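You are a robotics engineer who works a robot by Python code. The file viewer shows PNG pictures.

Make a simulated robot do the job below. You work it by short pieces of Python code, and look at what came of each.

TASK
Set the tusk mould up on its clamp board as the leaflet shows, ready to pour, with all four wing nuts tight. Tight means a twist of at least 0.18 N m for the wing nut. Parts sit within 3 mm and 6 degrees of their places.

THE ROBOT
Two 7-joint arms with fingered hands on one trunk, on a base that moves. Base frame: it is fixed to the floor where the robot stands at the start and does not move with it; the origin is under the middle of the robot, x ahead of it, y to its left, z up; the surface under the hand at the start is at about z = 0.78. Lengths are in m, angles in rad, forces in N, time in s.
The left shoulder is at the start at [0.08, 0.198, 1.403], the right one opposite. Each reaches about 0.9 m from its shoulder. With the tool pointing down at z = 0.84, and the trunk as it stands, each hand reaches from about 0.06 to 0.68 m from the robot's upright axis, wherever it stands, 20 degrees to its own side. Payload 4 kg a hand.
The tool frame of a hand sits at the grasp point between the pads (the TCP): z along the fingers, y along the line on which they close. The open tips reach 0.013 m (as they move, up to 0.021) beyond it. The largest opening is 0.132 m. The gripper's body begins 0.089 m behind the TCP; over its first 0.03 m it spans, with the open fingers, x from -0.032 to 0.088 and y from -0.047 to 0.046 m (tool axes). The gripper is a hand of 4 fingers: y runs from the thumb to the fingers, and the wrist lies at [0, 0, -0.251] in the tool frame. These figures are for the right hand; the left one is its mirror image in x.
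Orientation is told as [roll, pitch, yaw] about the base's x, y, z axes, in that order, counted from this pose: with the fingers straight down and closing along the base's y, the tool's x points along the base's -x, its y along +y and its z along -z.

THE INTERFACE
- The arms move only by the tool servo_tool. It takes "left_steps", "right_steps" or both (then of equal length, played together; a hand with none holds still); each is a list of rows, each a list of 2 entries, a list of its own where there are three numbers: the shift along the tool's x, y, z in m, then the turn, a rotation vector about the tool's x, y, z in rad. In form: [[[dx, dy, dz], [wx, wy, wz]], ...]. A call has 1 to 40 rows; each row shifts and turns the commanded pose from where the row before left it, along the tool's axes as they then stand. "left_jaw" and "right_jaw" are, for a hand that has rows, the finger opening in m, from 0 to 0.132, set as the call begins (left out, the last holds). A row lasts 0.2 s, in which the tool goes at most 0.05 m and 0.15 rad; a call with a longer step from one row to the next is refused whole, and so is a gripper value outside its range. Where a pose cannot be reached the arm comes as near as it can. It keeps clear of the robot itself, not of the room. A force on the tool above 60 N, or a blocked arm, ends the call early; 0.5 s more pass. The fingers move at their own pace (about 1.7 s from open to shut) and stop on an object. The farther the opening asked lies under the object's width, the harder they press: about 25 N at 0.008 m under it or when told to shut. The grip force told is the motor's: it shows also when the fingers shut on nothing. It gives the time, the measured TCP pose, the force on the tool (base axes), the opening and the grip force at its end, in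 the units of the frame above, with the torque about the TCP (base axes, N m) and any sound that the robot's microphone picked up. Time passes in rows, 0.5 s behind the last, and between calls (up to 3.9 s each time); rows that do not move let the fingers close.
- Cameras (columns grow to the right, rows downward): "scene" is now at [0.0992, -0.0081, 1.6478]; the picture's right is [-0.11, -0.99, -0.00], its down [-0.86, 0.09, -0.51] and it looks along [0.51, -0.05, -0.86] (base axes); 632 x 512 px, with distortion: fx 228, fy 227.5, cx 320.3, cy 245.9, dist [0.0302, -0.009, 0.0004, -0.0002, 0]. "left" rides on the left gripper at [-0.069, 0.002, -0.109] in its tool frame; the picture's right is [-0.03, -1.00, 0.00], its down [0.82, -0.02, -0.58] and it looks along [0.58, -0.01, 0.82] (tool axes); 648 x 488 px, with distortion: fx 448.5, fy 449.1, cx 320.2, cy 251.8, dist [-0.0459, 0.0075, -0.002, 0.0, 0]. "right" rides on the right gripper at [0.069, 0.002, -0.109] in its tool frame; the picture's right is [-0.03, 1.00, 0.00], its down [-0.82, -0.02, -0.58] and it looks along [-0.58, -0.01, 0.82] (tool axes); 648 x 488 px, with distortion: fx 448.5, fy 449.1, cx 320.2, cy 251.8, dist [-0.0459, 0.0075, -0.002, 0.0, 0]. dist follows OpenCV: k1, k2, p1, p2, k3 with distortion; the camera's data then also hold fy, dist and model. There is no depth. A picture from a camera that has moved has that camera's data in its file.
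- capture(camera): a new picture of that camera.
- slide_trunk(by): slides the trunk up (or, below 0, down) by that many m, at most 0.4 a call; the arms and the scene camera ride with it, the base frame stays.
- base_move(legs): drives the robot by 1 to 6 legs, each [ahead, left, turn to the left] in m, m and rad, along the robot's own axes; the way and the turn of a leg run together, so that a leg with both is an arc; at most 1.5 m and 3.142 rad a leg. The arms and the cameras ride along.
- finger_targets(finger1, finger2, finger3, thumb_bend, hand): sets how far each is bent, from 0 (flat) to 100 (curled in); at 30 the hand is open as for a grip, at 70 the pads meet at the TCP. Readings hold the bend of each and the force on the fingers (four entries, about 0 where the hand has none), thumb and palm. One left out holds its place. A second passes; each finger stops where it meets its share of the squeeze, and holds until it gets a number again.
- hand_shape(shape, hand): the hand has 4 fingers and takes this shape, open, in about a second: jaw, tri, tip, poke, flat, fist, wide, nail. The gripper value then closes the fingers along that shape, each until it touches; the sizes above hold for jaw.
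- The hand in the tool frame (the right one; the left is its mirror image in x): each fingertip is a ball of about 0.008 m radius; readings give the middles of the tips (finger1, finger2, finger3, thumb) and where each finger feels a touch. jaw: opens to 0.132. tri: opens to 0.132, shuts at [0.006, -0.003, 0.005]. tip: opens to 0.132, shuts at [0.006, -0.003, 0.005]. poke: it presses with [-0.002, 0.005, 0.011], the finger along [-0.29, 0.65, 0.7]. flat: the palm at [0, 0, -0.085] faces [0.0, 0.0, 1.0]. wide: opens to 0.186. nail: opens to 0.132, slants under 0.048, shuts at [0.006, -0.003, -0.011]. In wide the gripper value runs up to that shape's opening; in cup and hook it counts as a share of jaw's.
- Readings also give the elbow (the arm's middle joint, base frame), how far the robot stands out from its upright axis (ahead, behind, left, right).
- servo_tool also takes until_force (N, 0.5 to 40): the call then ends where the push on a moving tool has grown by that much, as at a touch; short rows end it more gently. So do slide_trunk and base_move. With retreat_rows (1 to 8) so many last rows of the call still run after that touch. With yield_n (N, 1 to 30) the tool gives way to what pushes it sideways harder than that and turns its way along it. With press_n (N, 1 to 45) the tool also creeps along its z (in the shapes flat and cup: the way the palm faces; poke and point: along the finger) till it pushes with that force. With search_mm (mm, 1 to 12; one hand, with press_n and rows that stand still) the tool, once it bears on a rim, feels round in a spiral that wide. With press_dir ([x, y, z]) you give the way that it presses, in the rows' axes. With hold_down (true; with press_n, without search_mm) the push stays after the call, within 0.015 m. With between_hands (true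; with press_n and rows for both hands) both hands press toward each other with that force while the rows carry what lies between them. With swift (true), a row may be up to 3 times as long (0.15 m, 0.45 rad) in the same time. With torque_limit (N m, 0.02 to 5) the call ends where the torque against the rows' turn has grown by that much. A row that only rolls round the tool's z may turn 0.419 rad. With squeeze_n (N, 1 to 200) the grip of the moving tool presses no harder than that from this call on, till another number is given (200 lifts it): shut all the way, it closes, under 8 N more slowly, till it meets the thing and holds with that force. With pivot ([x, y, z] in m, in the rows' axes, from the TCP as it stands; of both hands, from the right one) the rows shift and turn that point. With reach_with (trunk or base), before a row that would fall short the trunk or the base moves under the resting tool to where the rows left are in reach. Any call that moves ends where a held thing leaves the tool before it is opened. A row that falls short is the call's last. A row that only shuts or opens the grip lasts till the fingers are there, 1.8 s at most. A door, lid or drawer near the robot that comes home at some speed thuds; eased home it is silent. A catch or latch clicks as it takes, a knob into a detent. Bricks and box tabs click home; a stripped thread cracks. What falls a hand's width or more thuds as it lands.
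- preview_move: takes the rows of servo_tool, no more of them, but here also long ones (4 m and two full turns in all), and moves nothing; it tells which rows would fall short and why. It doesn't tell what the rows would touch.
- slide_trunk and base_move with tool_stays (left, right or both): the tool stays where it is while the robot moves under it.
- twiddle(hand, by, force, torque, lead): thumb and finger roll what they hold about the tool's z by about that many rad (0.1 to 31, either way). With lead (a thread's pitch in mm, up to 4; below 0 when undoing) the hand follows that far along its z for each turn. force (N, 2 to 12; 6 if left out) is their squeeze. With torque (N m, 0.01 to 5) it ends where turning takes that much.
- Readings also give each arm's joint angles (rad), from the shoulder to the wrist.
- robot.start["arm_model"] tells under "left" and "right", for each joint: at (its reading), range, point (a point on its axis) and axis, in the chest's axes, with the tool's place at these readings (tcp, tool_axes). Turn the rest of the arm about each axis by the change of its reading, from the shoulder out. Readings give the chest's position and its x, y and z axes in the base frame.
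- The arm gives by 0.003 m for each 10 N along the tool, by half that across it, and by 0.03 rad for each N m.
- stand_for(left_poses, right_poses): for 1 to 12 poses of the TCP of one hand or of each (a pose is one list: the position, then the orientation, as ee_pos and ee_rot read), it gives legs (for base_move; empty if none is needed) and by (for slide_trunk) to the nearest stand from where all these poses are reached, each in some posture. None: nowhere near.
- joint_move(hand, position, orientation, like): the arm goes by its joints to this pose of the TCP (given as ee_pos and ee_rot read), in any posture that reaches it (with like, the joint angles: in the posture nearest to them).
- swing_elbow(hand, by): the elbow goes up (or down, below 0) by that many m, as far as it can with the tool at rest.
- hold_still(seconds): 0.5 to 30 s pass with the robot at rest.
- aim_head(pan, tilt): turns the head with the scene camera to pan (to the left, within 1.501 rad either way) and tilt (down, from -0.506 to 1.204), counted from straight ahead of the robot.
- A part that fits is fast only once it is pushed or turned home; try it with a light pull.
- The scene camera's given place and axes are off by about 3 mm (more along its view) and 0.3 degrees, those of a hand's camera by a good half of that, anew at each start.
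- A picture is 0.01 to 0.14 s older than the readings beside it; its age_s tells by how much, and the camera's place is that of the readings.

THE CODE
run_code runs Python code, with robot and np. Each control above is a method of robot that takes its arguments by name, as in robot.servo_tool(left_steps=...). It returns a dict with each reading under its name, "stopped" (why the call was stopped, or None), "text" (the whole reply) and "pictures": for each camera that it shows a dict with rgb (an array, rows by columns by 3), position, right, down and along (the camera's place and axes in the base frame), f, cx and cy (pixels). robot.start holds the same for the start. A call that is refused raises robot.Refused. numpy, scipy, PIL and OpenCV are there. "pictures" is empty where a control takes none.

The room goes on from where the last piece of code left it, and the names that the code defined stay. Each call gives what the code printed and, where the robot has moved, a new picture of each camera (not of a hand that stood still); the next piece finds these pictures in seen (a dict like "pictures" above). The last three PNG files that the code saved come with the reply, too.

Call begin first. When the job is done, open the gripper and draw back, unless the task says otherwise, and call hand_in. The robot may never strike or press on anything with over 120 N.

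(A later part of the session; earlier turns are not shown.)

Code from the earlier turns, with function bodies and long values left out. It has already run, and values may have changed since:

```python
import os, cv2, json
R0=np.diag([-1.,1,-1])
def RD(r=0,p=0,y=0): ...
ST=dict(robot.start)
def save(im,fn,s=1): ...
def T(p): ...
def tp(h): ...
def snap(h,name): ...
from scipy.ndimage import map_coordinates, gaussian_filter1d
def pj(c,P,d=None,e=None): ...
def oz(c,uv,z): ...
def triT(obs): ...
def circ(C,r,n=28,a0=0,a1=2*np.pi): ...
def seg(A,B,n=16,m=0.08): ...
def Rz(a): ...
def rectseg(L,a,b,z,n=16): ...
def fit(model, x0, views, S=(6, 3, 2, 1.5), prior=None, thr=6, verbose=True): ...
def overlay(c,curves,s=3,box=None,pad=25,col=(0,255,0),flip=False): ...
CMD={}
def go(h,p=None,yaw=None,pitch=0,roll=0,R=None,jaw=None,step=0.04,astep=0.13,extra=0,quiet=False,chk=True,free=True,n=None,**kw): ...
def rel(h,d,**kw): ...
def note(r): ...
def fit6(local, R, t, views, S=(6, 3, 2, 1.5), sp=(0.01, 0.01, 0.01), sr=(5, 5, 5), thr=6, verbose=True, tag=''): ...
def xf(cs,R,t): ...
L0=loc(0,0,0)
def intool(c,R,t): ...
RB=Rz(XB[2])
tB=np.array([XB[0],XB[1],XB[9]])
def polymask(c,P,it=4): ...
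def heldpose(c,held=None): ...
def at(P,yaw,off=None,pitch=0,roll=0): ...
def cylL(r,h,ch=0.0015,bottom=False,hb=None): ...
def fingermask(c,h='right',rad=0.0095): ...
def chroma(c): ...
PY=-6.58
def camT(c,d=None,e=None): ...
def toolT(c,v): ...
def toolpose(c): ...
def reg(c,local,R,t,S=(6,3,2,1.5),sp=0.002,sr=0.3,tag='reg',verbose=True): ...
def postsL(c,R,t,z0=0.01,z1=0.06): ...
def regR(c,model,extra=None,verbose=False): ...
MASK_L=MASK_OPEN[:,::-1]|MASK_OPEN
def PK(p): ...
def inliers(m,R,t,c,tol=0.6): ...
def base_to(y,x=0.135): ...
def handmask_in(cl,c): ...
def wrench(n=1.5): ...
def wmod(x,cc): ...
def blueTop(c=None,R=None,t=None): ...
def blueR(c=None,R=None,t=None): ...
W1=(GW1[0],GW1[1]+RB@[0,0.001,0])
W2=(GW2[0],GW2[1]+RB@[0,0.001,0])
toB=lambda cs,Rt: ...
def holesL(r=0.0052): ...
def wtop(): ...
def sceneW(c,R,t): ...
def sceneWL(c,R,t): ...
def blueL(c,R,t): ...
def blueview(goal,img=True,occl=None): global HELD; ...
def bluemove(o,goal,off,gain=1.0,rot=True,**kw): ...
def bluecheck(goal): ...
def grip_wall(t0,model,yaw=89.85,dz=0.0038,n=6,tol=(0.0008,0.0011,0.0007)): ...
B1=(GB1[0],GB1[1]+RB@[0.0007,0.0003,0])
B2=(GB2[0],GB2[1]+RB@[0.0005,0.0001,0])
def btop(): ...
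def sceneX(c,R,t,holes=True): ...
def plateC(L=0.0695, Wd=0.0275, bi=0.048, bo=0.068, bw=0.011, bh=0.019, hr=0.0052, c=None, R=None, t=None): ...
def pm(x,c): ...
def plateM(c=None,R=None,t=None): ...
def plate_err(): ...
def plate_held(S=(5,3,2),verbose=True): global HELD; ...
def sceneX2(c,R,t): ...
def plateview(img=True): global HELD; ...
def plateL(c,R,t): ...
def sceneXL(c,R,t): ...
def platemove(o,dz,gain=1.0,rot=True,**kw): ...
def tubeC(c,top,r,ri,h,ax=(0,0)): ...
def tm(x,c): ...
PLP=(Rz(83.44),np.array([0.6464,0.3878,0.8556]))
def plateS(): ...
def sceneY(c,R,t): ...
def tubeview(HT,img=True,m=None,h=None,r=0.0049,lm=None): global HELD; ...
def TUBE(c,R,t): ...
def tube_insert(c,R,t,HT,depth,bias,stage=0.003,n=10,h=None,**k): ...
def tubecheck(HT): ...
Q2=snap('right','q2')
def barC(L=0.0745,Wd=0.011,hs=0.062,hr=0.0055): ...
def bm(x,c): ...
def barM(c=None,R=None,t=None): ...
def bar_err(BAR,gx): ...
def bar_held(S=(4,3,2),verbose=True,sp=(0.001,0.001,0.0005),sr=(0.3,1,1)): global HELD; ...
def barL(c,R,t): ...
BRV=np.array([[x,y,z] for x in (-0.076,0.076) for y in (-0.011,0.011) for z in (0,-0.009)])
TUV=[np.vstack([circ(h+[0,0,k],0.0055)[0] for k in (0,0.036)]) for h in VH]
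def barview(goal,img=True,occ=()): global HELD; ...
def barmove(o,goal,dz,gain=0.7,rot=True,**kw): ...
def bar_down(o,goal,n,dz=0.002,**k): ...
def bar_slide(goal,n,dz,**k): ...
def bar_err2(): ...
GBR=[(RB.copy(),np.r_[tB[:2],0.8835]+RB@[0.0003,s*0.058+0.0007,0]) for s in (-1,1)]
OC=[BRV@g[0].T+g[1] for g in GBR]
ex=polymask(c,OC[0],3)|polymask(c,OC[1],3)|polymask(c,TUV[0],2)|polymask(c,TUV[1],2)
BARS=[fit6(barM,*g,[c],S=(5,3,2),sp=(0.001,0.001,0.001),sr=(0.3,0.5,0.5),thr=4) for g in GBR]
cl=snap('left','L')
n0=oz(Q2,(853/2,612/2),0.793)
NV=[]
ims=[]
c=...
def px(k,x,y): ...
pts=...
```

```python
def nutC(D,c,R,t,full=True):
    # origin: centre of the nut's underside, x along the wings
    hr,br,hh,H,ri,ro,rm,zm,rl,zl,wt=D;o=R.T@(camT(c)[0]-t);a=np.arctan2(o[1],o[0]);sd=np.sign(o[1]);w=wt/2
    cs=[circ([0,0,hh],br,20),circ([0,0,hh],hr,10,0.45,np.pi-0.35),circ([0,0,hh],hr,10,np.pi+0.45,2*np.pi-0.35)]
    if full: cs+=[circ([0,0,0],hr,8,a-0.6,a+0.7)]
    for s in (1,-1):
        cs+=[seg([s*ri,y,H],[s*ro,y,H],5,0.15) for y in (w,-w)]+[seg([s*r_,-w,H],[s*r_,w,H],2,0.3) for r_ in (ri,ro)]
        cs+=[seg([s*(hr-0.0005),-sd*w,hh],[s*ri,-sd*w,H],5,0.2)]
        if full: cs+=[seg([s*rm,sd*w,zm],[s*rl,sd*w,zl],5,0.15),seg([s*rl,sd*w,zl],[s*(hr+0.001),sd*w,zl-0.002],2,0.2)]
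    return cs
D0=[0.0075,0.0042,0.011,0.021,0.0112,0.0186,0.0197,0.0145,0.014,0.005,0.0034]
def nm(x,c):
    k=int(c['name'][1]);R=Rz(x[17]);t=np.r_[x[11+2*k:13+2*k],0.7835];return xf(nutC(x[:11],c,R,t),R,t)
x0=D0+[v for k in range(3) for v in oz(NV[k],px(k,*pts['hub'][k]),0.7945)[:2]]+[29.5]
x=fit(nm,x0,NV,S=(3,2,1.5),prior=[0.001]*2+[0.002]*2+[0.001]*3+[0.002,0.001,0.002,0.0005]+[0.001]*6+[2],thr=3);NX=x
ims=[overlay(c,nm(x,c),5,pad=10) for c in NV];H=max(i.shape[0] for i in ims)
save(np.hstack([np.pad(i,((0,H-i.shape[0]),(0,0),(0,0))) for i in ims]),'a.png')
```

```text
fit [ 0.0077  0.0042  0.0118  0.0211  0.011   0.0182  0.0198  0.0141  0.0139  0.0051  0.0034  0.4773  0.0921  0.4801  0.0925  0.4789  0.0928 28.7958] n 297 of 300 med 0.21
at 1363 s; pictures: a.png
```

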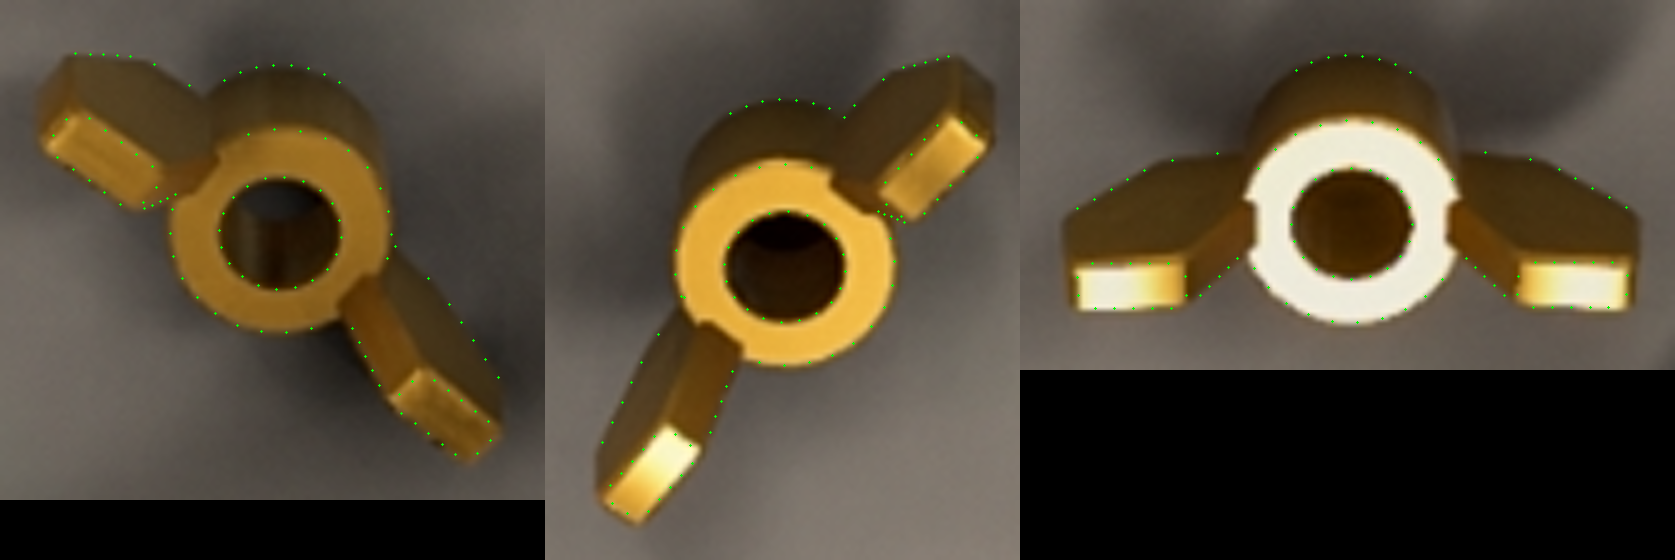

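```python
ND=NX[:11].copy()
def nutM(c,R,t): return nutC(ND,c,R,t)
def nutTop(c,R,t): return nutC(ND,c,R,t,full=False)
CEN=np.array([0,0.0002,0.005]);NZ=0.0142
def yawof(R): return np.degrees(np.arctan2(R[1,0],R[0,0]))
def handyaw(c): return yawof(toolpose(c)[0]@R0.T)
def nutfit(c,R,t,m=nutM,S=(3,2,1.5),sp=(0.0015,0.0015,0.0003),sr=(0.01,0.01,3),multi=0.0012):
    best=None
    for dx,dy in ([(0,0)]+([(1,0),(-1,0),(0,1),(0,-1),(1,1),(-1,1),(1,-1),(-1,-1)] if multi else [])):
        R1,t1=fit6(m,R,t+np.array([dx,dy,0])*multi,[c],S=S,sp=sp,sr=sr,thr=3,verbose=False);s=inliers(m,R1,t1,c)
        if best is None or s>best[0]: best=(s,R1,t1)
    return best[1],best[2],best[0]
def nut_err(N):
    c=snap('right','n');c['mask']=fingermask(c,rad=0.0085);R,t,s=nutfit(c,*N)
    e=t+[0,0,NZ]-toolT(c,CEN);dy=(yawof(R)-handyaw(c)+90)%180-90
    print('t',t,'err(nut axes)',(R.T@e*1000).round(1),'yaw',dy.round(1),'inl',s);return c,R,t,e,dy
def nut_approach(N):
    yaw=yawof(N[0]);a=at(N[1]+[0,0,NZ+0.022],yaw,off=CEN)
    go('right',[a['p'][0],a['p'][1],max(CMD['right'][0][2],0.84)],R=a['R'],jaw=0.02,quiet=True);go('right',a['p'],step=0.012,extra=3,quiet=True)
    c,R,t,e,dy=nut_err(N);N=(R,t)
    go('right',CMD['right'][0]+e*[0.8,0.8,1]+[0,0,0.003],R=Rz(dy)@CMD['right'][1],step=0.004,extra=2,until_force=3,quiet=True)
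    for i in range(7):
        c,R,t,e,dy=nut_err(N);N=(R,t);en=R.T@e
        if abs(en[0])<0.0005 and abs(en[1])<0.0008 and abs(en[2])<0.0008: break
        rel('right',e*0.55,extra=2,quiet=True,free=False)
    save(overlay(c,xf(nutM(c,R,t),R,t),4,box=[220,100,430,310]),'a.png');return N
N1=(Rz(28.8),np.array([0.4788,0.0925,0.7835]))
N1=nut_approach(N1)
```

```text
t [0.4787 0.0933 0.7835] err(nut axes) [  0.    1.4 -19.3] yaw -0.2 inl 61
t [0.4778 0.0928 0.7835] err(nut axes) [-0.4 -1.  -3. ] yaw 0.8 inl 77
t [0.4787 0.0938 0.7844] err(nut axes) [-0.2 -0.4 -1.9] yaw -0.7 inl 80
t [0.4778 0.0919 0.7844] err(nut axes) [-0.1 -0.  -0.6] yaw -0.7 inl 74
at 1370 s; pictures: scene, right, a.png
```

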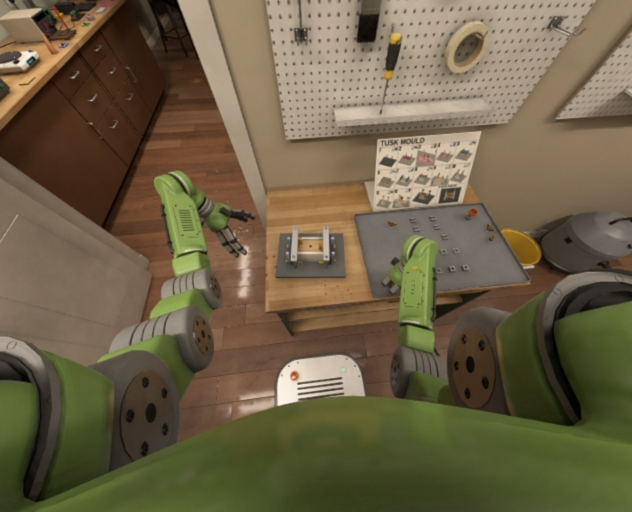

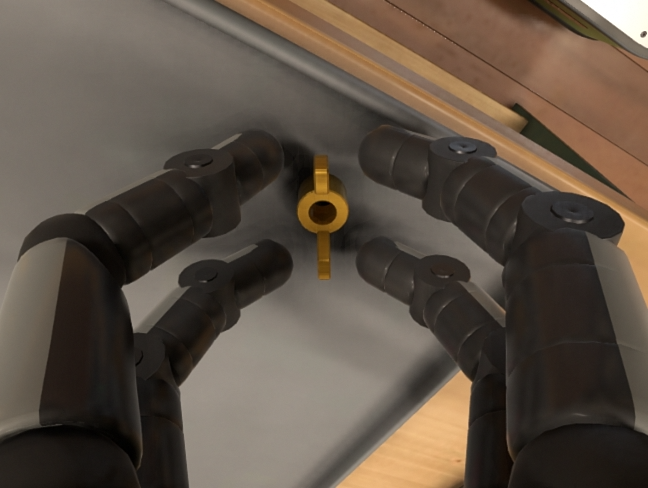

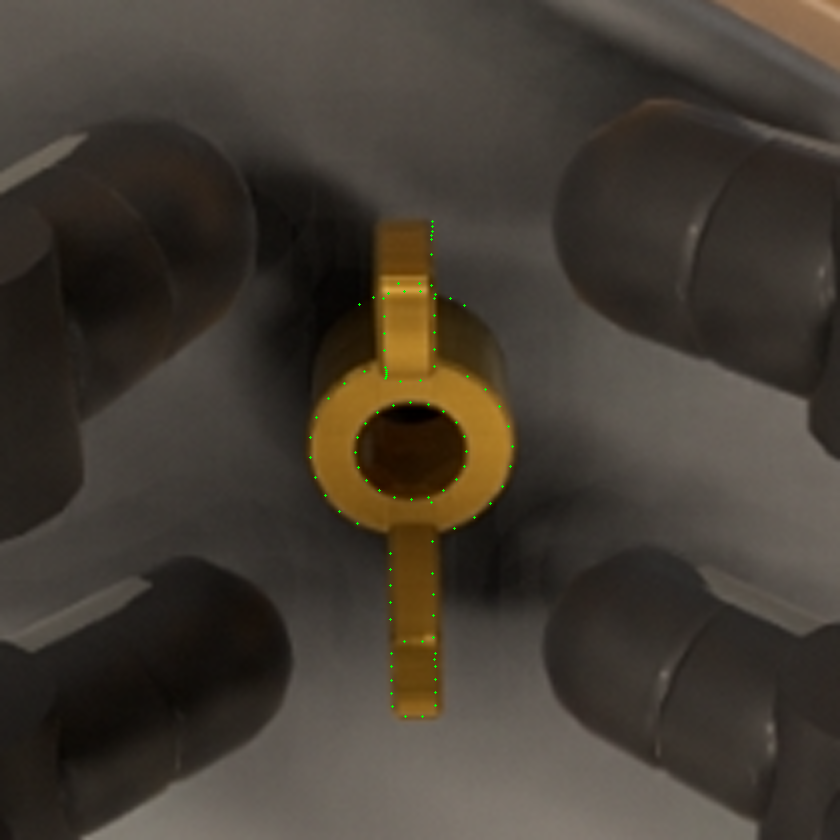

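```python
r=go('right',jaw=0.0,extra=8,squeeze_n=6,free=False);print(r['right_touch'],r['right_fingertips'])
c,R,t,e,dy=nut_err(N1)
save(overlay(c,xf(nutM(c,R,t),R,t),4,box=[220,100,430,310]),'a.png')
```

```text
r t=1372 [0.4777 0.0919 0.8045] [ 0.1 -0.1 28.6] F [-0.1 -0.2 -0.5] M [-0.01 -0.01  0.04] w 0.0025 g 6.0 [4.7, 4.9, 5.0, 4.6] 
[[0.0191, 0.0011, 0.0049], [-0.0179, 0.0016, 0.0048], [-0.0176, -0.0025, 0.0044], [0.0178, -0.0025, 0.0046]] [[0.0175, 0.0074, 0.0043], [-0.0181, 0.0073, 0.0045], [-0.0182, -0.0092, 0.0048], [0.0193, -0.0089, 0.005]]
t [0.4785 0.0912 0.7844] err(nut axes) [ 0.3 -1.  -0.5] yaw 0.1 inl 49
at 1372 s; pictures: scene, right, a.png
```

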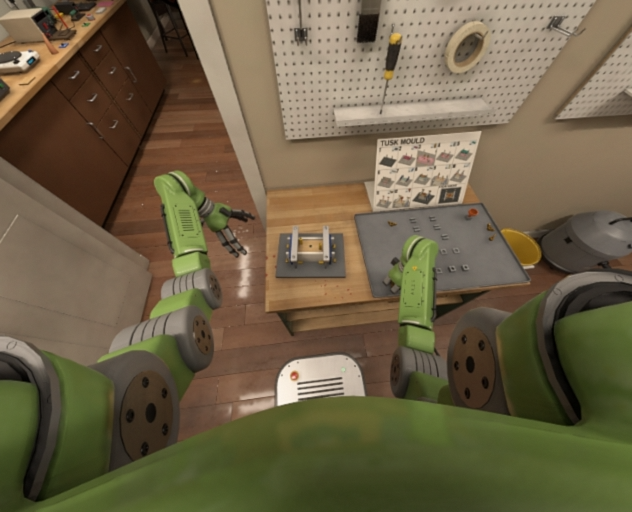

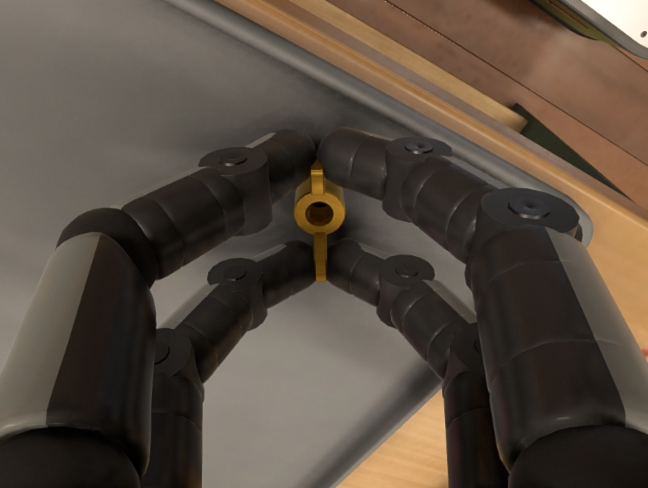

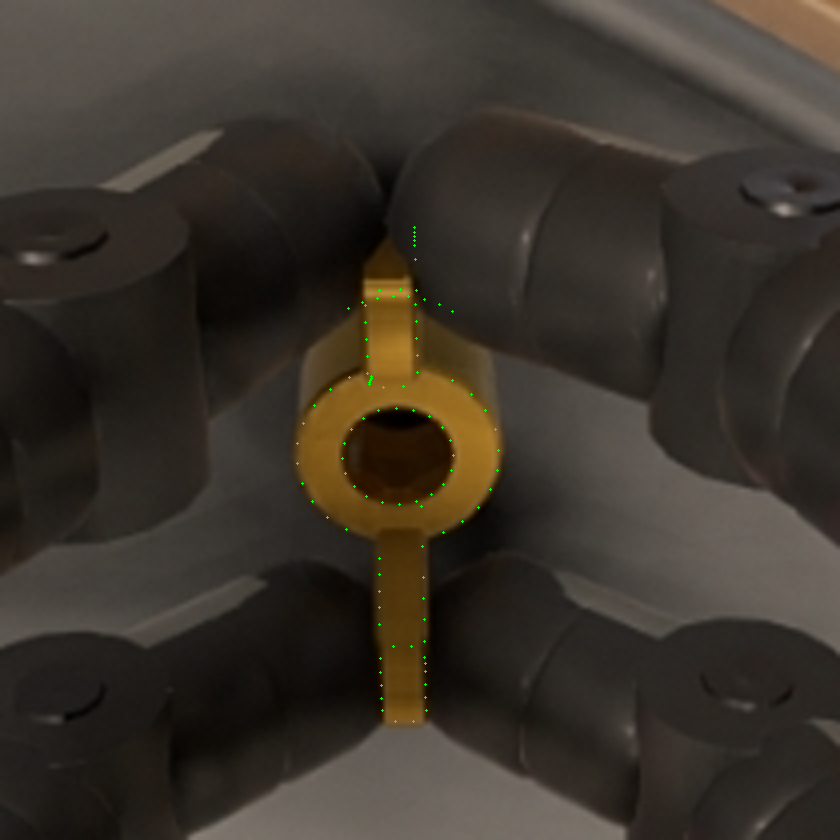

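```python
HELD=intool(c,R,t);print(HELD[1])
def nut_held(verbose=True):
    global HELD
    c=snap('right','n');c['mask']=fingermask(c,rad=0.0085);R,t,s=nutfit(c,*heldpose(c),m=nutTop,sp=(0.0007,0.0007,0.0003),sr=(1,1,1),multi=0)
    HELD=intool(c,R,t);print('held',(HELD[1]*1000).round(1),'tilt',np.degrees(R[:2,2]).round(1),'inl',s,ST['right_finger forces']);return c,R,t
rel('right',[0,0,0.008],step=0.002,extra=2,free=False);c,R,t=nut_held()
assert min(ST['right_finger forces'][:3])>2
rel('right',[0,0,0.04],step=0.01,quiet=True);rel('right',[0.04,0.03,0.10],step=0.02,extra=1);c,R,t=nut_held()
STUD={k:np.r_[tB[:2],0.896]+RB@[a*0.062+0.0002,b*0.058+0.0006,0] for k,(a,b) in dict(NL=(-1,1),NR=(-1,-1),FL=(1,1),FR=(1,-1)).items()};print(STUD)
base_to(0.52,x=0.12)
a=at(STUD['NL']+[0,0,0.04],PY,off=HELD[1]);go('right',a['p'],R=a['R'],step=0.02,extra=2)
rel('right',[0,0,-0.028],step=0.007,extra=2,until_force=3)
c,R,t=nut_held();cl=snap('left','L');print(ST['right_joint angles'],ST["right joints allow a turn about the tool's z of"])
save(overlay(c,xf(nutM(c,R,t),R,t),4,box=[220,80,430,290]),'a.png');save(cl['rgb'][200:400,130:400][::-1,::-1],'b.png',4)
```

```text
[-0.0003 -0.0008  0.0197]
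r t=1374 [0.4799 0.0914 0.8119] [ 0.1 -0.1 28.6] F [ 0.5 -0.5  0.2] M [-0.01 -0.03  0.  ] w 0.0025 g 6.3 [4.7, 4.9, 4.9, 4.7] 
held [-0.3 -0.8 19.7] tilt [-0.2 -0.1] inl 46 [4.7, 4.9, 4.9, 0.0, 4.7, 0.0]
r t=1377 [0.519  0.1239 0.9524] [ 0.1 -0.1 28.6] F [ 1.2 -0.4 -1.4] M [ 0.02 -0.01 -0.03] w 0.0025 g 6.0 [5.0, 4.5, 4.5, 5.1] 
held [-0.3 -0.6 19. ] tilt [-1.8 -2.6] inl 37 [5.0, 4.5, 4.5, 0.0, 5.1, 0.1]
{'NL': array([0.5912, 0.453 , 0.896 ]), 'NR': array([0.5783, 0.3377, 0.896 ]), 'FL': array([0.7144, 0.4392, 0.896 ]), 'FR': array([0.7015, 0.3239, 0.896 ])}
base (array([0.1248, 0.5171]), np.float64(-0.26557864216592164))  [0.6748 0.6181 0.9338]
r t=1383 [0.5912 0.4561 0.9564] [-0.1 -0.1 -6.4] F [ 0.3  0.5 -0.4] M [ 0.   -0.02  0.  ] w 0.0021 g 5.9 [5.2, 4.3, 4.3, 5.2] 
r t=1385 [0.5915 0.4539 0.9262] [-0.1 -0.1 -6.4] F [-0.2  0.3 -1. ] M [-0.02 -0.    0.01] w 0.002 g 6.0 [4.8, 4.3, 4.2, 4.7] 
held [-0.3 -0.6 19. ] tilt [-3.1 -0.7] inl 43 [4.8, 4.3, 4.2, 0.0, 4.7, 0.0]
[-0.328, -0.155, 0.899, 1.206, 2.126, 2.538, 0.995] [2.269, -4.363]
at 1385 s; pictures: scene, right, a.png, b.png
```

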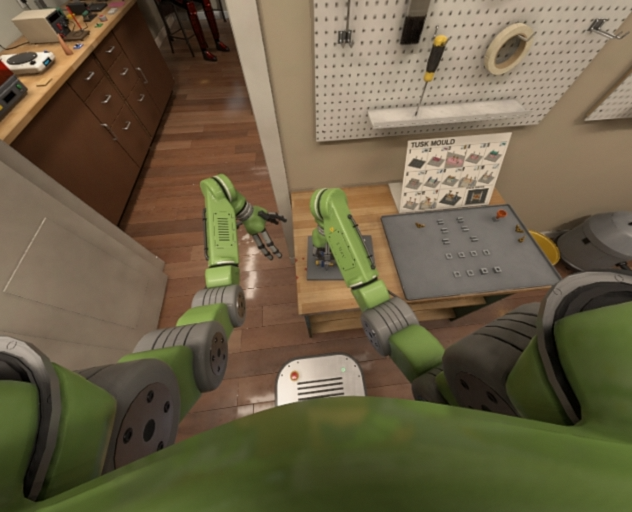

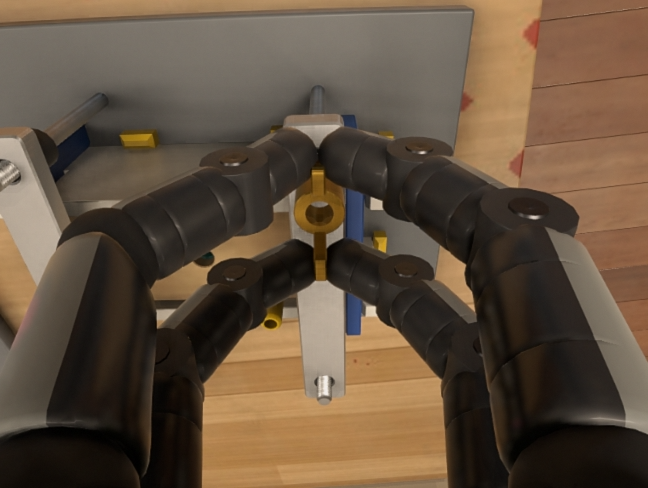

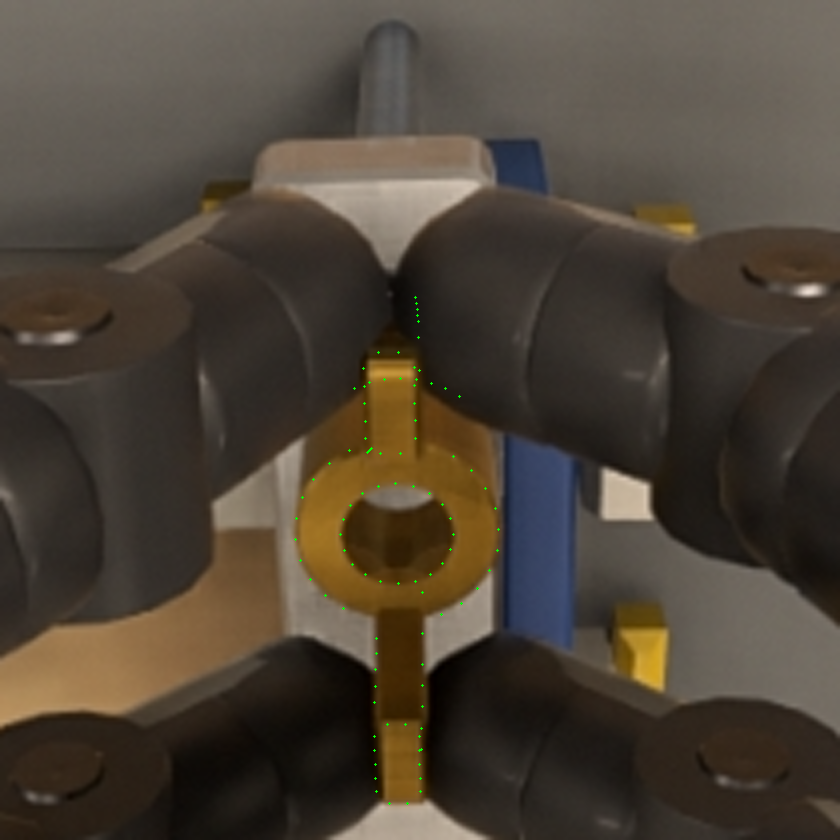

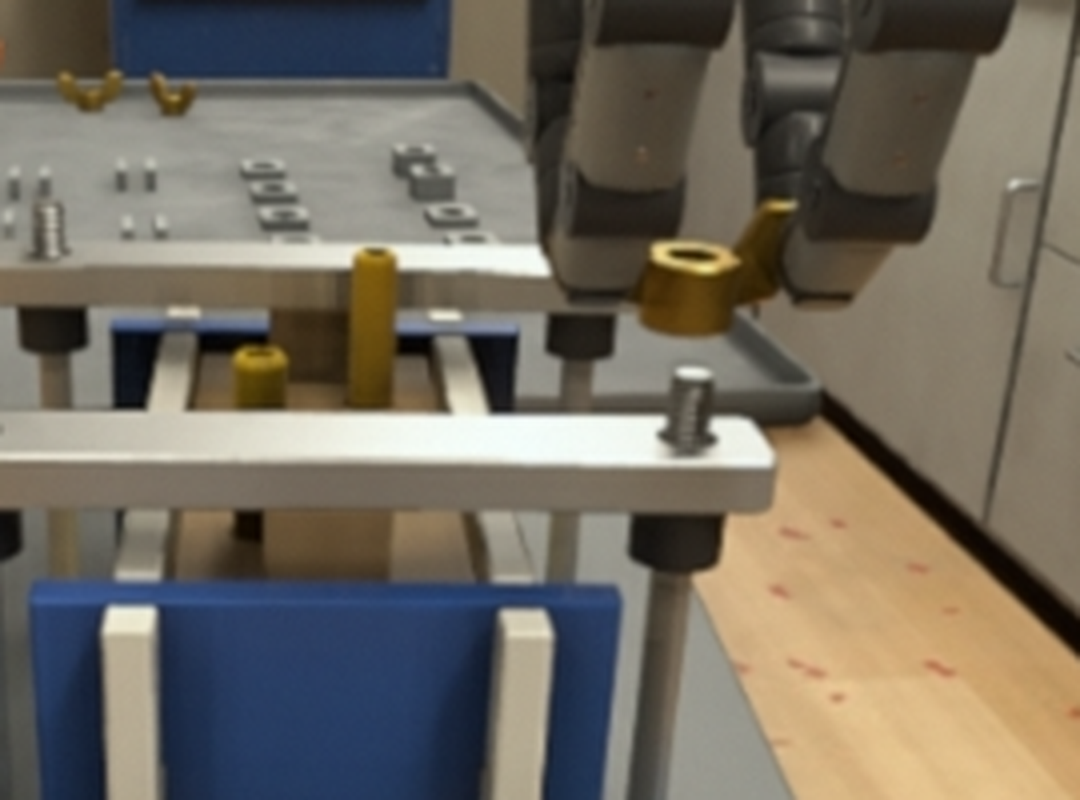

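```python
BARS=[(Rz(-6.38),np.array([0.6403,0.3296,0.8832])),(Rz(-6.3),np.array([0.6528,0.4464,0.8832]))];OC=[BRV@g[0].T+g[1] for g in BARS]
def studC(c,P,z0=0.002,z1=0.011,top=True):
    o=camT(c)[0]-P;n=np.array([-o[1],o[0],0])/np.hypot(*o[:2])
    return [seg(P+s*n*0.004-[0,0,z0],P+s*n*0.004-[0,0,z1],5) for s in (1,-1)]+([circ(P,0.003,10)] if top else [])
NUTV=np.array([[x,y,z] for x in (-0.02,0.02) for y in (-0.003,0.003) for z in (0.005,0.021)]+list(circ([0,0,0],0.008,8)[0])+list(circ([0,0,0.012],0.008,8)[0]))
def sceneZ(c,R,t):
    cs=toB([seg([-0.045,y,0],[0.045,y,0],16,0.02) for y in (0.004,-0.004)],W2)+toB([seg([-0.045,y,0],[0.045,y,0],16,0.02) for y in (0.004,-0.004)],W1)+rectseg(L0,0.1,0.135,0,28)+postsL(c,R,t,0.012,0.06)
    cs+=toB([circ([0,0,0],0.0056,20)],PLP)+toB([seg([-0.05,-0.004,0],[0.05,-0.004,0],16)],B1)+toB([seg([-0.05,0.004,0],[0.05,0.004,0],16)],B2)
    return cs
def sceneZb(c): return [s for g in BARS for s in xf([seg([-0.072,y,-0.0005],[0.072,y,-0.0005],24,0.02) for y in (0.0108,-0.0108)],*g)]
def hubL(c,R,t):
    cs=cylL(0.0077,0.012,ch=0.0,bottom=True)(c,R,t+R@[0,0,0.012]);cs=xf([cs[0],cs[1],cs[3]],np.eye(3),np.array([0,0,0.012]))
    return cs+[circ([0,0,0.012],0.0042,10)]
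def regZ(c,extra=None):
    ex=polymask(c,OC[0],3)|polymask(c,OC[1],3)|polymask(c,TUV[0],2)|polymask(c,TUV[1],2)
    if extra is not None: ex|=extra
    return regR(c,sceneZ,extra=ex)
def regLZ(cl,c,extra=None):
    cl['mask']=MASK_L|handmask_in(cl,c)|polymask(cl,OC[0],2)|polymask(cl,OC[1],2)
    if extra is not None: cl['mask']|=extra
    reg(cl,sceneXL,RB,tB,S=(8,4,2,1.5),sp=0.003,sr=0.4,verbose=False);cl['mask']=MASK_L|handmask_in(cl,c);return cl
def nutview(P,img=True,free_tilt=False):
    global HELD
    c=snap('right','n');c['mask']=fingermask(c,rad=0.0085)
    R,t,s=nutfit(c,*heldpose(c),m=nutTop,sp=(0.0007,0.0007,0.00002),sr=(0.01,0.01,1),multi=0);hp=intool(c,R,t)
    c=regZ(c,polymask(c,NUTV@R.T+t,2));R,t=heldpose(c,hp)
    cl=regLZ(snap('left','L1'),c,polymask(cl_ if False else snap('left','L0'),NUTV@R.T+t,2)) if False else regLZ(snap('left','L1'),c)
    Rl,tl=fit6(hubL,R,t,[chroma(cl)],S=(4,3,2),sp=(0.001,0.00001,0.001),sr=(0.01,0.01,0.01),thr=3,verbose=False)
    f=lambda p:(RB.T@p*1000).round(1);print('right',f(t-P),'left',f(tl-P),'hp',(hp[1]*1000).round(1),'inl',s)
    if img:
        u,v=pj(cl,t)[0].astype(int)
        save(np.hstack([overlay(c,xf(nutTop(c,R,t),R,t)+[circ(P,0.004,16)]+xf(sceneZ(c,RB,tB),RB,tB),3,box=[220,70,430,303]),overlay(cl,xf(hubL(cl,Rl,tl),Rl,tl)+studC(cl,P),7,box=[u-50,v-50,u+50,v+50],flip=True)[:699]]),'a.png')
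    return c,(R,t),(Rl,tl)
HELD=(RD(0,0,0).T,np.array([-0.0003,-0.0007,0.0197]))
o=nutview(STUD['NL'])
```

```text
right [0.5 1.  8.9] left [2.2 1.2 9.4] hp [-0.2 -0.9 19.7] inl 40
at 1385 s; pictures: a.png
```

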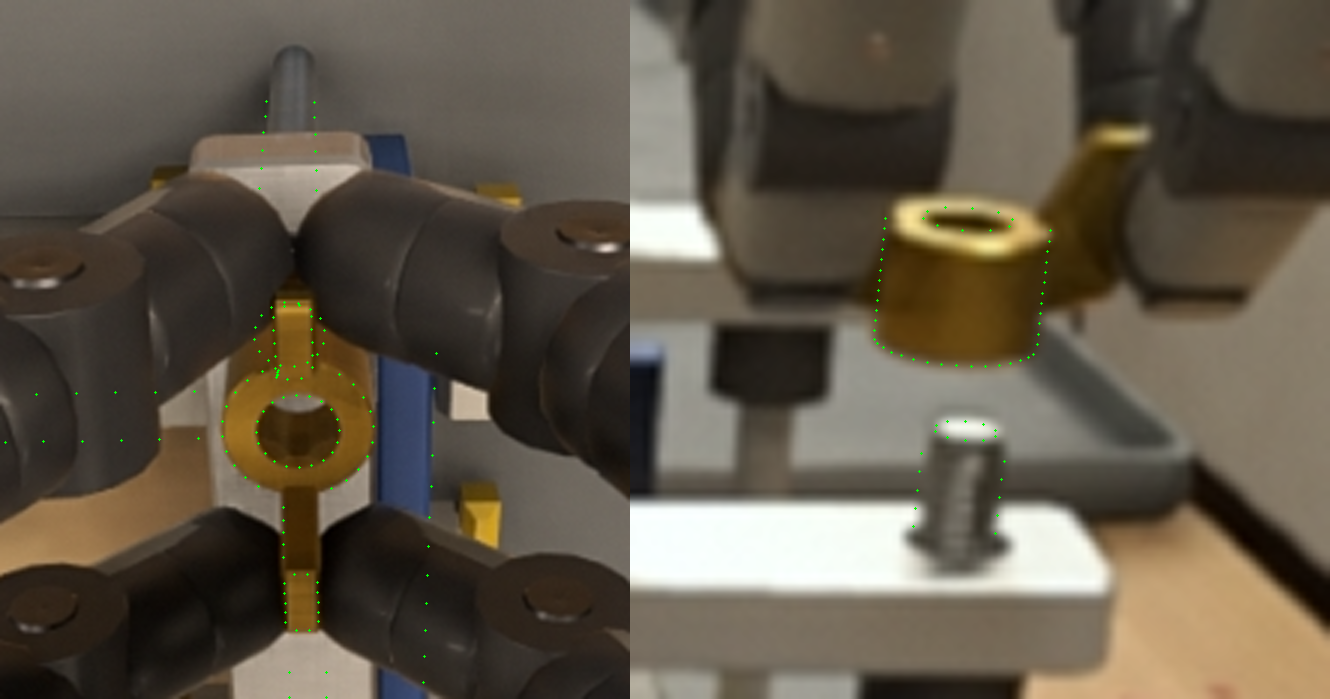

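```python
def nutL(c,R,t):
    hr,br,hh,H,ri,ro,rm,zm,rl,zl,wt=ND;o=R.T@(camT(c)[0]-t);sd=np.sign(o[1]);w=wt/2;cs=hubL(c,R,t)
    for s in (1,-1): cs+=[seg([s*ri,-sd*w,H],[s*ro,-sd*w,H],4,0.15),seg([s*hr,-sd*w,hh+0.001],[s*ri,-sd*w,H],4,0.2),seg([s*rl,sd*w,zl],[s*(hr+0.001),sd*w,zl-0.002],3,0.2)]
    return cs
def nut_tilt():
    c=snap('right','n');c['mask']=fingermask(c,rad=0.008);R0_,t0=heldpose(c)
    R,t,s=nutfit(c,R0_,t0,m=nutM,sp=(0.0007,0.0007,0.0004),sr=(3,3,1),multi=0);print('right tilt',np.degrees(RB.T@R[:,2])[:2].round(1),intool(c,R,t)[1]*1000,s)
    cl=regLZ(snap('left','L1'),c);cl['mask']=MASK_L
    cc=chroma(cl);Rl,tl=fit6(nutL,R0_,t0+RB@[0.0015,0,0],[cc],S=(3,2,1.5),sp=(0.001,0.00001,0.001),sr=(0.01,4,0.01),thr=5,verbose=False);print('left tilt',np.degrees(RB.T@Rl[:,2])[:2].round(1))
    u,v=pj(cl,t)[0].astype(int)
    save(np.hstack([overlay(c,xf(nutM(c,R,t),R,t),5,box=[260,145,380,285]),overlay(cl,xf(nutL(cl,Rl,tl),Rl,tl),10,box=[u-40,v-25,u+40,v+45],flip=True)]),'a.png');return c,R,t,Rl,tl
c,R,t,Rl,tl=nut_tilt()
```

```text
right tilt [-1.1 -0.1] [-0.3581 -0.7966 19.6374] 47
left tilt [0.4 0.2]
at 1385 s; pictures: a.png
```

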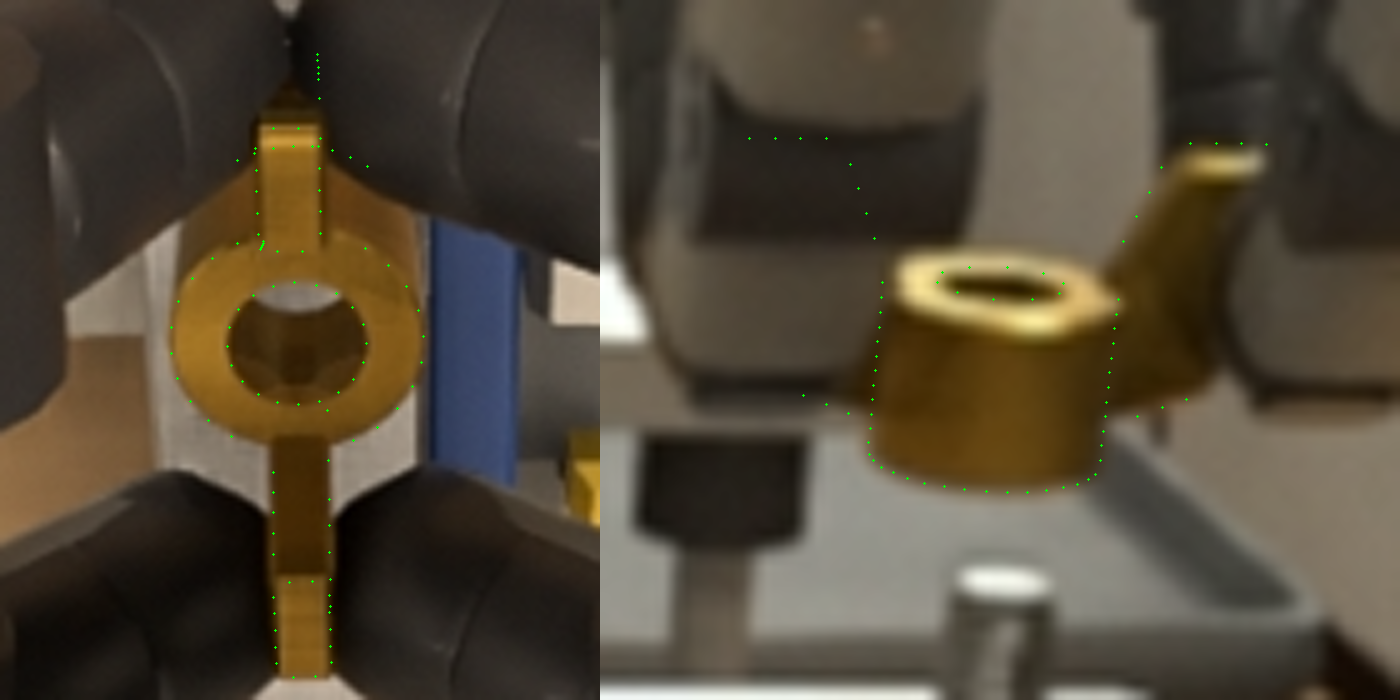

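```python
def nutpos(o): 
    c,(R,t),(Rl,tl)=o;return t+RB@((RB.T@(tl-t))*[0.85,0,0.8])
def nut_hover(P,dz=0.003,n=5):
    o=nutview(P,False)
    for i in range(n):
        e=P+[0,0,dz]-nutpos(o)
        if i>0 and abs(e[:2]).max()<0.0004 and abs(e[2])<0.001: break
        rel('right',e*[0.65,0.65,0.9],step=0.002,extra=2,quiet=True,free=False,until_force=3);o=nutview(P)
    return o
P=STUD['NL'];o=nut_hover(P)
for i in range(4):
    r=rel('right',[0,0,-0.0015],step=0.0008,extra=1,until_force=3,chk=False,quiet=True,free=False);w=wrench(1.0);o=nutview(P);print('   F',w[0].round(2),'M',w[1].round(3),r['stopped'] or '');note(r)
    if r['stopped'] or w[0][2]>0.7: break
```

```text
right [0.8 1.4 7. ] left [2.3 1.6 9.5] hp [-0.2 -0.9 19.7] inl 39
right [-1.2  0.1  5.6] left [0.7 0.3 3.6] hp [-0.1 -0.8 19.7] inl 42
right [-1.2  0.1  5.6] left [0.7 0.3 3.6] hp [-0.1 -0.8 19.7] inl 41
right [ 1.3 -0.1  5. ] left [ 0.6 -0.2  2.6] hp [-0.1 -0.8 19.7] inl 38
   F [ 0.1  -0.07 -0.12] M [ 0.028  0.01  -0.01 ] 
right [-1.2  0.3  3.4] left [0.8 0.5 1.7] hp [-0.1 -0.8 19.7] inl 39
   F [-0.18  0.04 -0.41] M [ 0.006  0.013 -0.01 ] 
right [0.5 0.7 1.7] left [-0.1  0.6 -0.2] hp [-0.2 -0.8 19.7] inl 41
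   F [-0.22  0.16 -0.47] M [-0.013  0.006  0.   ] 
right [-2.  -0.   0.9] left [-0.4  0.2  0.2] hp [-0.1 -0.9 19.7] inl 41
   F [-0.22 -0.46 -0.53] M [ 0.005  0.044 -0.02 ]
at 1394 s; pictures: scene, right, a.png
```

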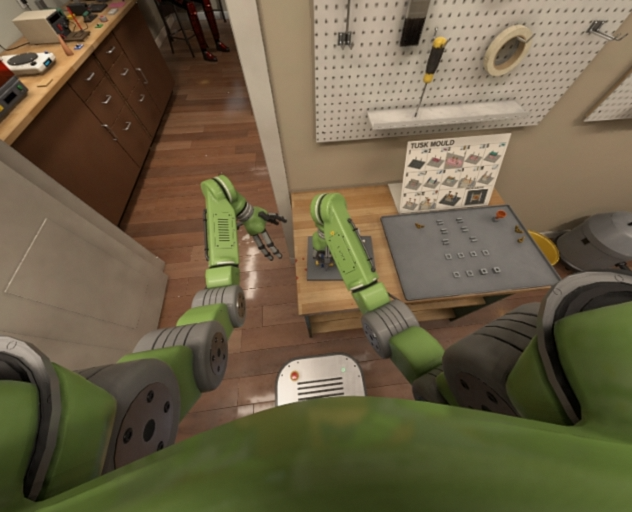

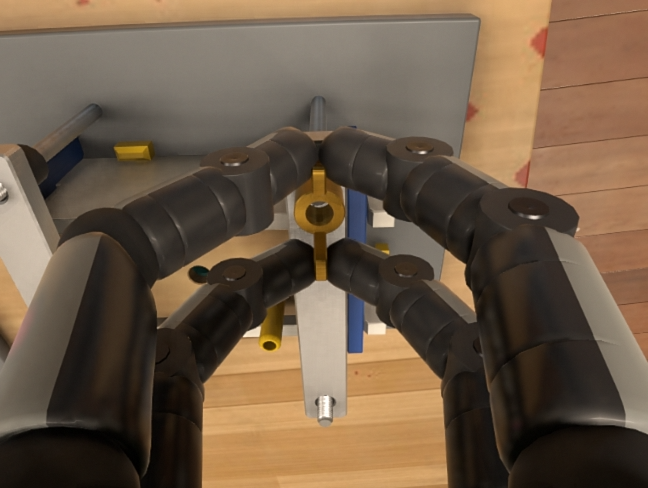

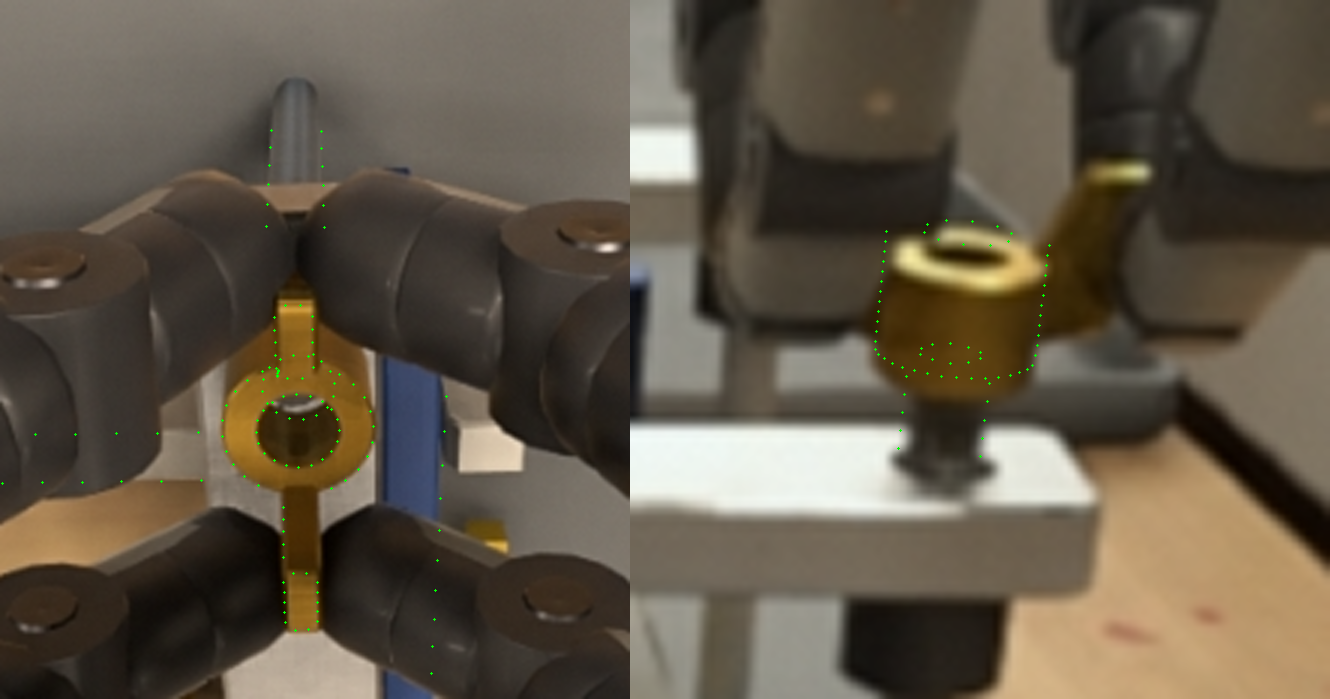

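```python
def hubfit(cl,t0,zs=(-0.004,-0.002,0,0.002),as_=(0,)):
    cc=chroma(cl);best=None
    m=lambda c,R,t: hubL(c,R,t)[:3]
    for dz in zs:
        for da in as_:
            R,t=fit6(m,np.eye(3),t0+RB@[da,0,dz],[cc],S=(3,2),sp=(0.001,0.00001,0.001),sr=(0.01,0.01,0.01),thr=4,verbose=False)
            # score: brass inside the model, none just under it
            y=cc['rgb'][...,0];inn=np.vstack([circ(t+[0,0,k],0.006,12)[0] for k in (0.001,0.004,0.008)]);o=camT(cl)[0]-t;a=np.arctan2(o[1],o[0])
            ins=circ(t+[0,0,0.001],0.0077,10,a-0.7,a+0.7)[0];out=circ(t-[0,0,0.0012],0.0077,10,a-0.7,a+0.7)[0]
            g=lambda P:map_coordinates(y,pj(cl,P)[:,::-1].T,order=1).mean()
            s=g(ins)-g(out)+2*inliers(m,R,t,cc)
            if best is None or s>best[0]: best=(s,t)
    return best[1]
def nutside(P,img=True,z0=None):
    c=snap('right','n');cl=regLZ(snap('left','L1'),c);t0=P.copy();t0[2]=toolT(c,[0,0,0.0197])[2] if z0 is None else z0
    t=hubfit(cl,t0,zs=(-0.002,0,0.002));print('nut rel stud top',(RB.T@(t-P)*1000).round(1),'tcp z',T(ST['right_ee_pos'])[2].round(4),'cmd z',CMD['right'][0][2].round(4),'yaw',tp('right')[1][2].round(0))
    if img:
        u,v=pj(cl,P)[0].astype(int)
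        save(np.hstack([cv2.resize(c['rgb'][95:328,220:430],(630,699),interpolation=cv2.INTER_CUBIC),overlay(cl,xf(hubL(cl,np.eye(3),t),np.eye(3),t)+studC(cl,P),7,box=[u-50,v-50,u+50,v+50],flip=True)[:699]]),'a.png')
    return t
t=nutside(P)
for i in range(4):
    r=rel('right',[0,0,-0.0012],step=0.0006,extra=1,until_force=3,chk=False,quiet=True,free=False);w=wrench(1.0);t=nutside(P);print('   F',w[0].round(2),'M',w[1].round(3),r['stopped'] or '');note(r)
    if r['stopped'] or w[0][2]>0.7: break
```

```text
nut rel stud top [-0.3 -0.  -2.4] tcp z 0.9159 cmd z 0.9149 yaw -6.0
nut rel stud top [-0.4 -0.  -3.1] tcp z 0.9152 cmd z 0.9137 yaw -6.0
   F [-0.16 -0.55 -0.14] M [-0.013  0.006 -0.04 ] 
nut rel stud top [-0.3 -0.  -4.1] tcp z 0.9158 cmd z 0.9125 yaw -6.0
   F [-0.36 -0.06 -0.32] M [ 0.022 -0.003  0.01 ] 
nut rel stud top [-0.5 -0.1 -5.4] tcp z 0.9127 cmd z 0.9113 yaw -6.0
   F [ 0.06 -0.22 -0.03] M [ 0.016 -0.015  0.03 ] 
nut rel stud top [-0.4 -0.  -6.4] tcp z 0.9104 cmd z 0.9101 yaw -6.0
   F [-0.96 -2.34 -1.85] M [-0.012 -0.026  0.01 ]
at 1401 s; pictures: scene, right, a.png
```

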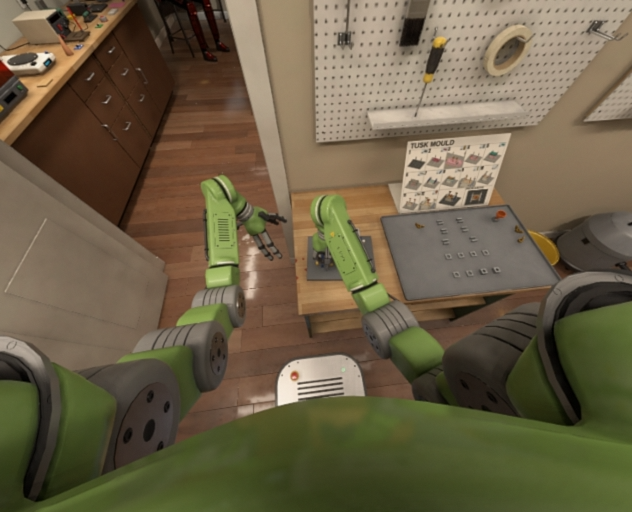

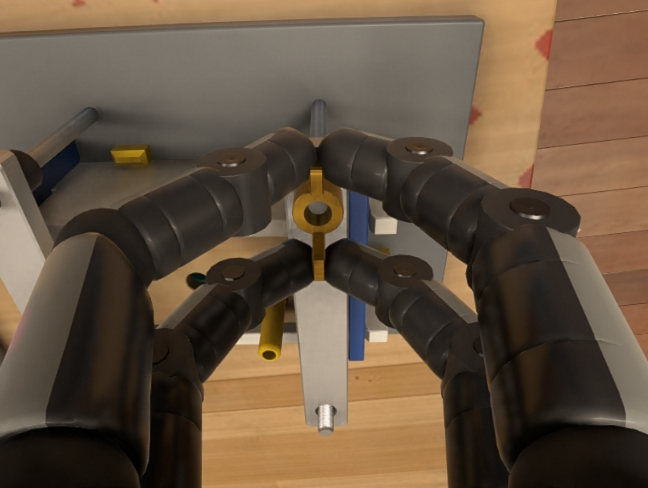

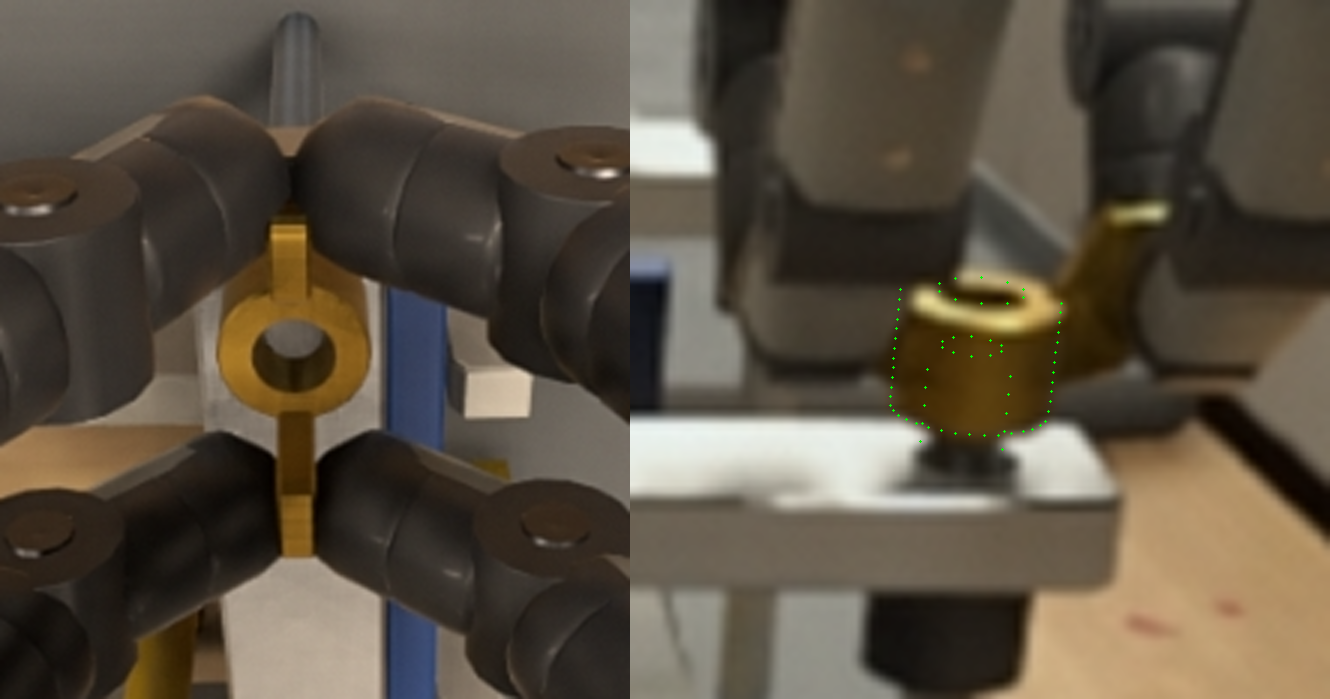

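```python
def relieve(n=3,tol=0.8,kz=0.0003,fz0=-0.3):
    for i in range(n):
        F,M=wrench(1.0);F=F-[0,0,fz0]
        if np.abs(F).max()<tol: break
        rel('right',RB@(np.clip(F,-4,4)*[0.0003,0.0003,kz]),extra=1,quiet=True,free=False)
    return F,M
print(relieve())
def turn(deg,lead=0.0,astep=0.1,**kw):
    # deg>0: clockwise seen from above, about the vertical through the held nut
    p,R=CMD['right'];A=p+R@[HELD[1][0],HELD[1][1],0];Q=Rz(-deg);pn=A+Q@(p-A)-[0,0,lead*deg/360]
    kw.setdefault('chk',False);kw.setdefault('quiet',True);kw.setdefault('extra',1)
    return go('right',pn,R=Q@R,astep=astep,free=False,**kw)
for i in range(4):
    r=turn(25,astep=0.06,torque_limit=0.1);w=wrench(1.0);t=nutside(P);print('   F',w[0].round(2),'M',w[1].round(3),r['stopped'] or '',ST['right_finger forces']);note(r)
    if r['stopped']: break
```

```text
(array([-0.2128, -1.0244,  1.2   ]), array([ 0.0009, -0.0316,  0.03  ]))
nut rel stud top [-0.3 -0.  -6.5] tcp z 0.9103 cmd z 0.9096 yaw -31.0
   F [ 3.64  0.96 -1.42] M [0.034 0.023 0.06 ]  [5.0, 5.5, 3.7, 0.0, 4.6, 0.0]
nut rel stud top [-0.3 -0.  -6.5] tcp z 0.9104 cmd z 0.9096 yaw -56.0
   F [ 3.38  1.86 -1.63] M [0.031 0.032 0.02 ]  [5.4, 5.7, 3.0, 0.0, 4.3, 0.1]
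nut rel stud top [ 0.   0.  -6.3] tcp z 0.9109 cmd z 0.9096 yaw -81.0
   F [3.53 2.06 0.69] M [ 0.02  -0.025  0.03 ]  [5.7, 6.0, 3.1, 0.1, 4.7, 0.0]
nut rel stud top [ 0.1  0.  -7.2] tcp z 0.9113 cmd z 0.9096 yaw -106.0
   F [ 4.36  1.68 -2.04] M [-0.032 -0.001  0.03 ]  [5.3, 6.0, 3.2, 0.0, 3.8, 0.0]
at 1418 s; pictures: scene, right, a.png
```

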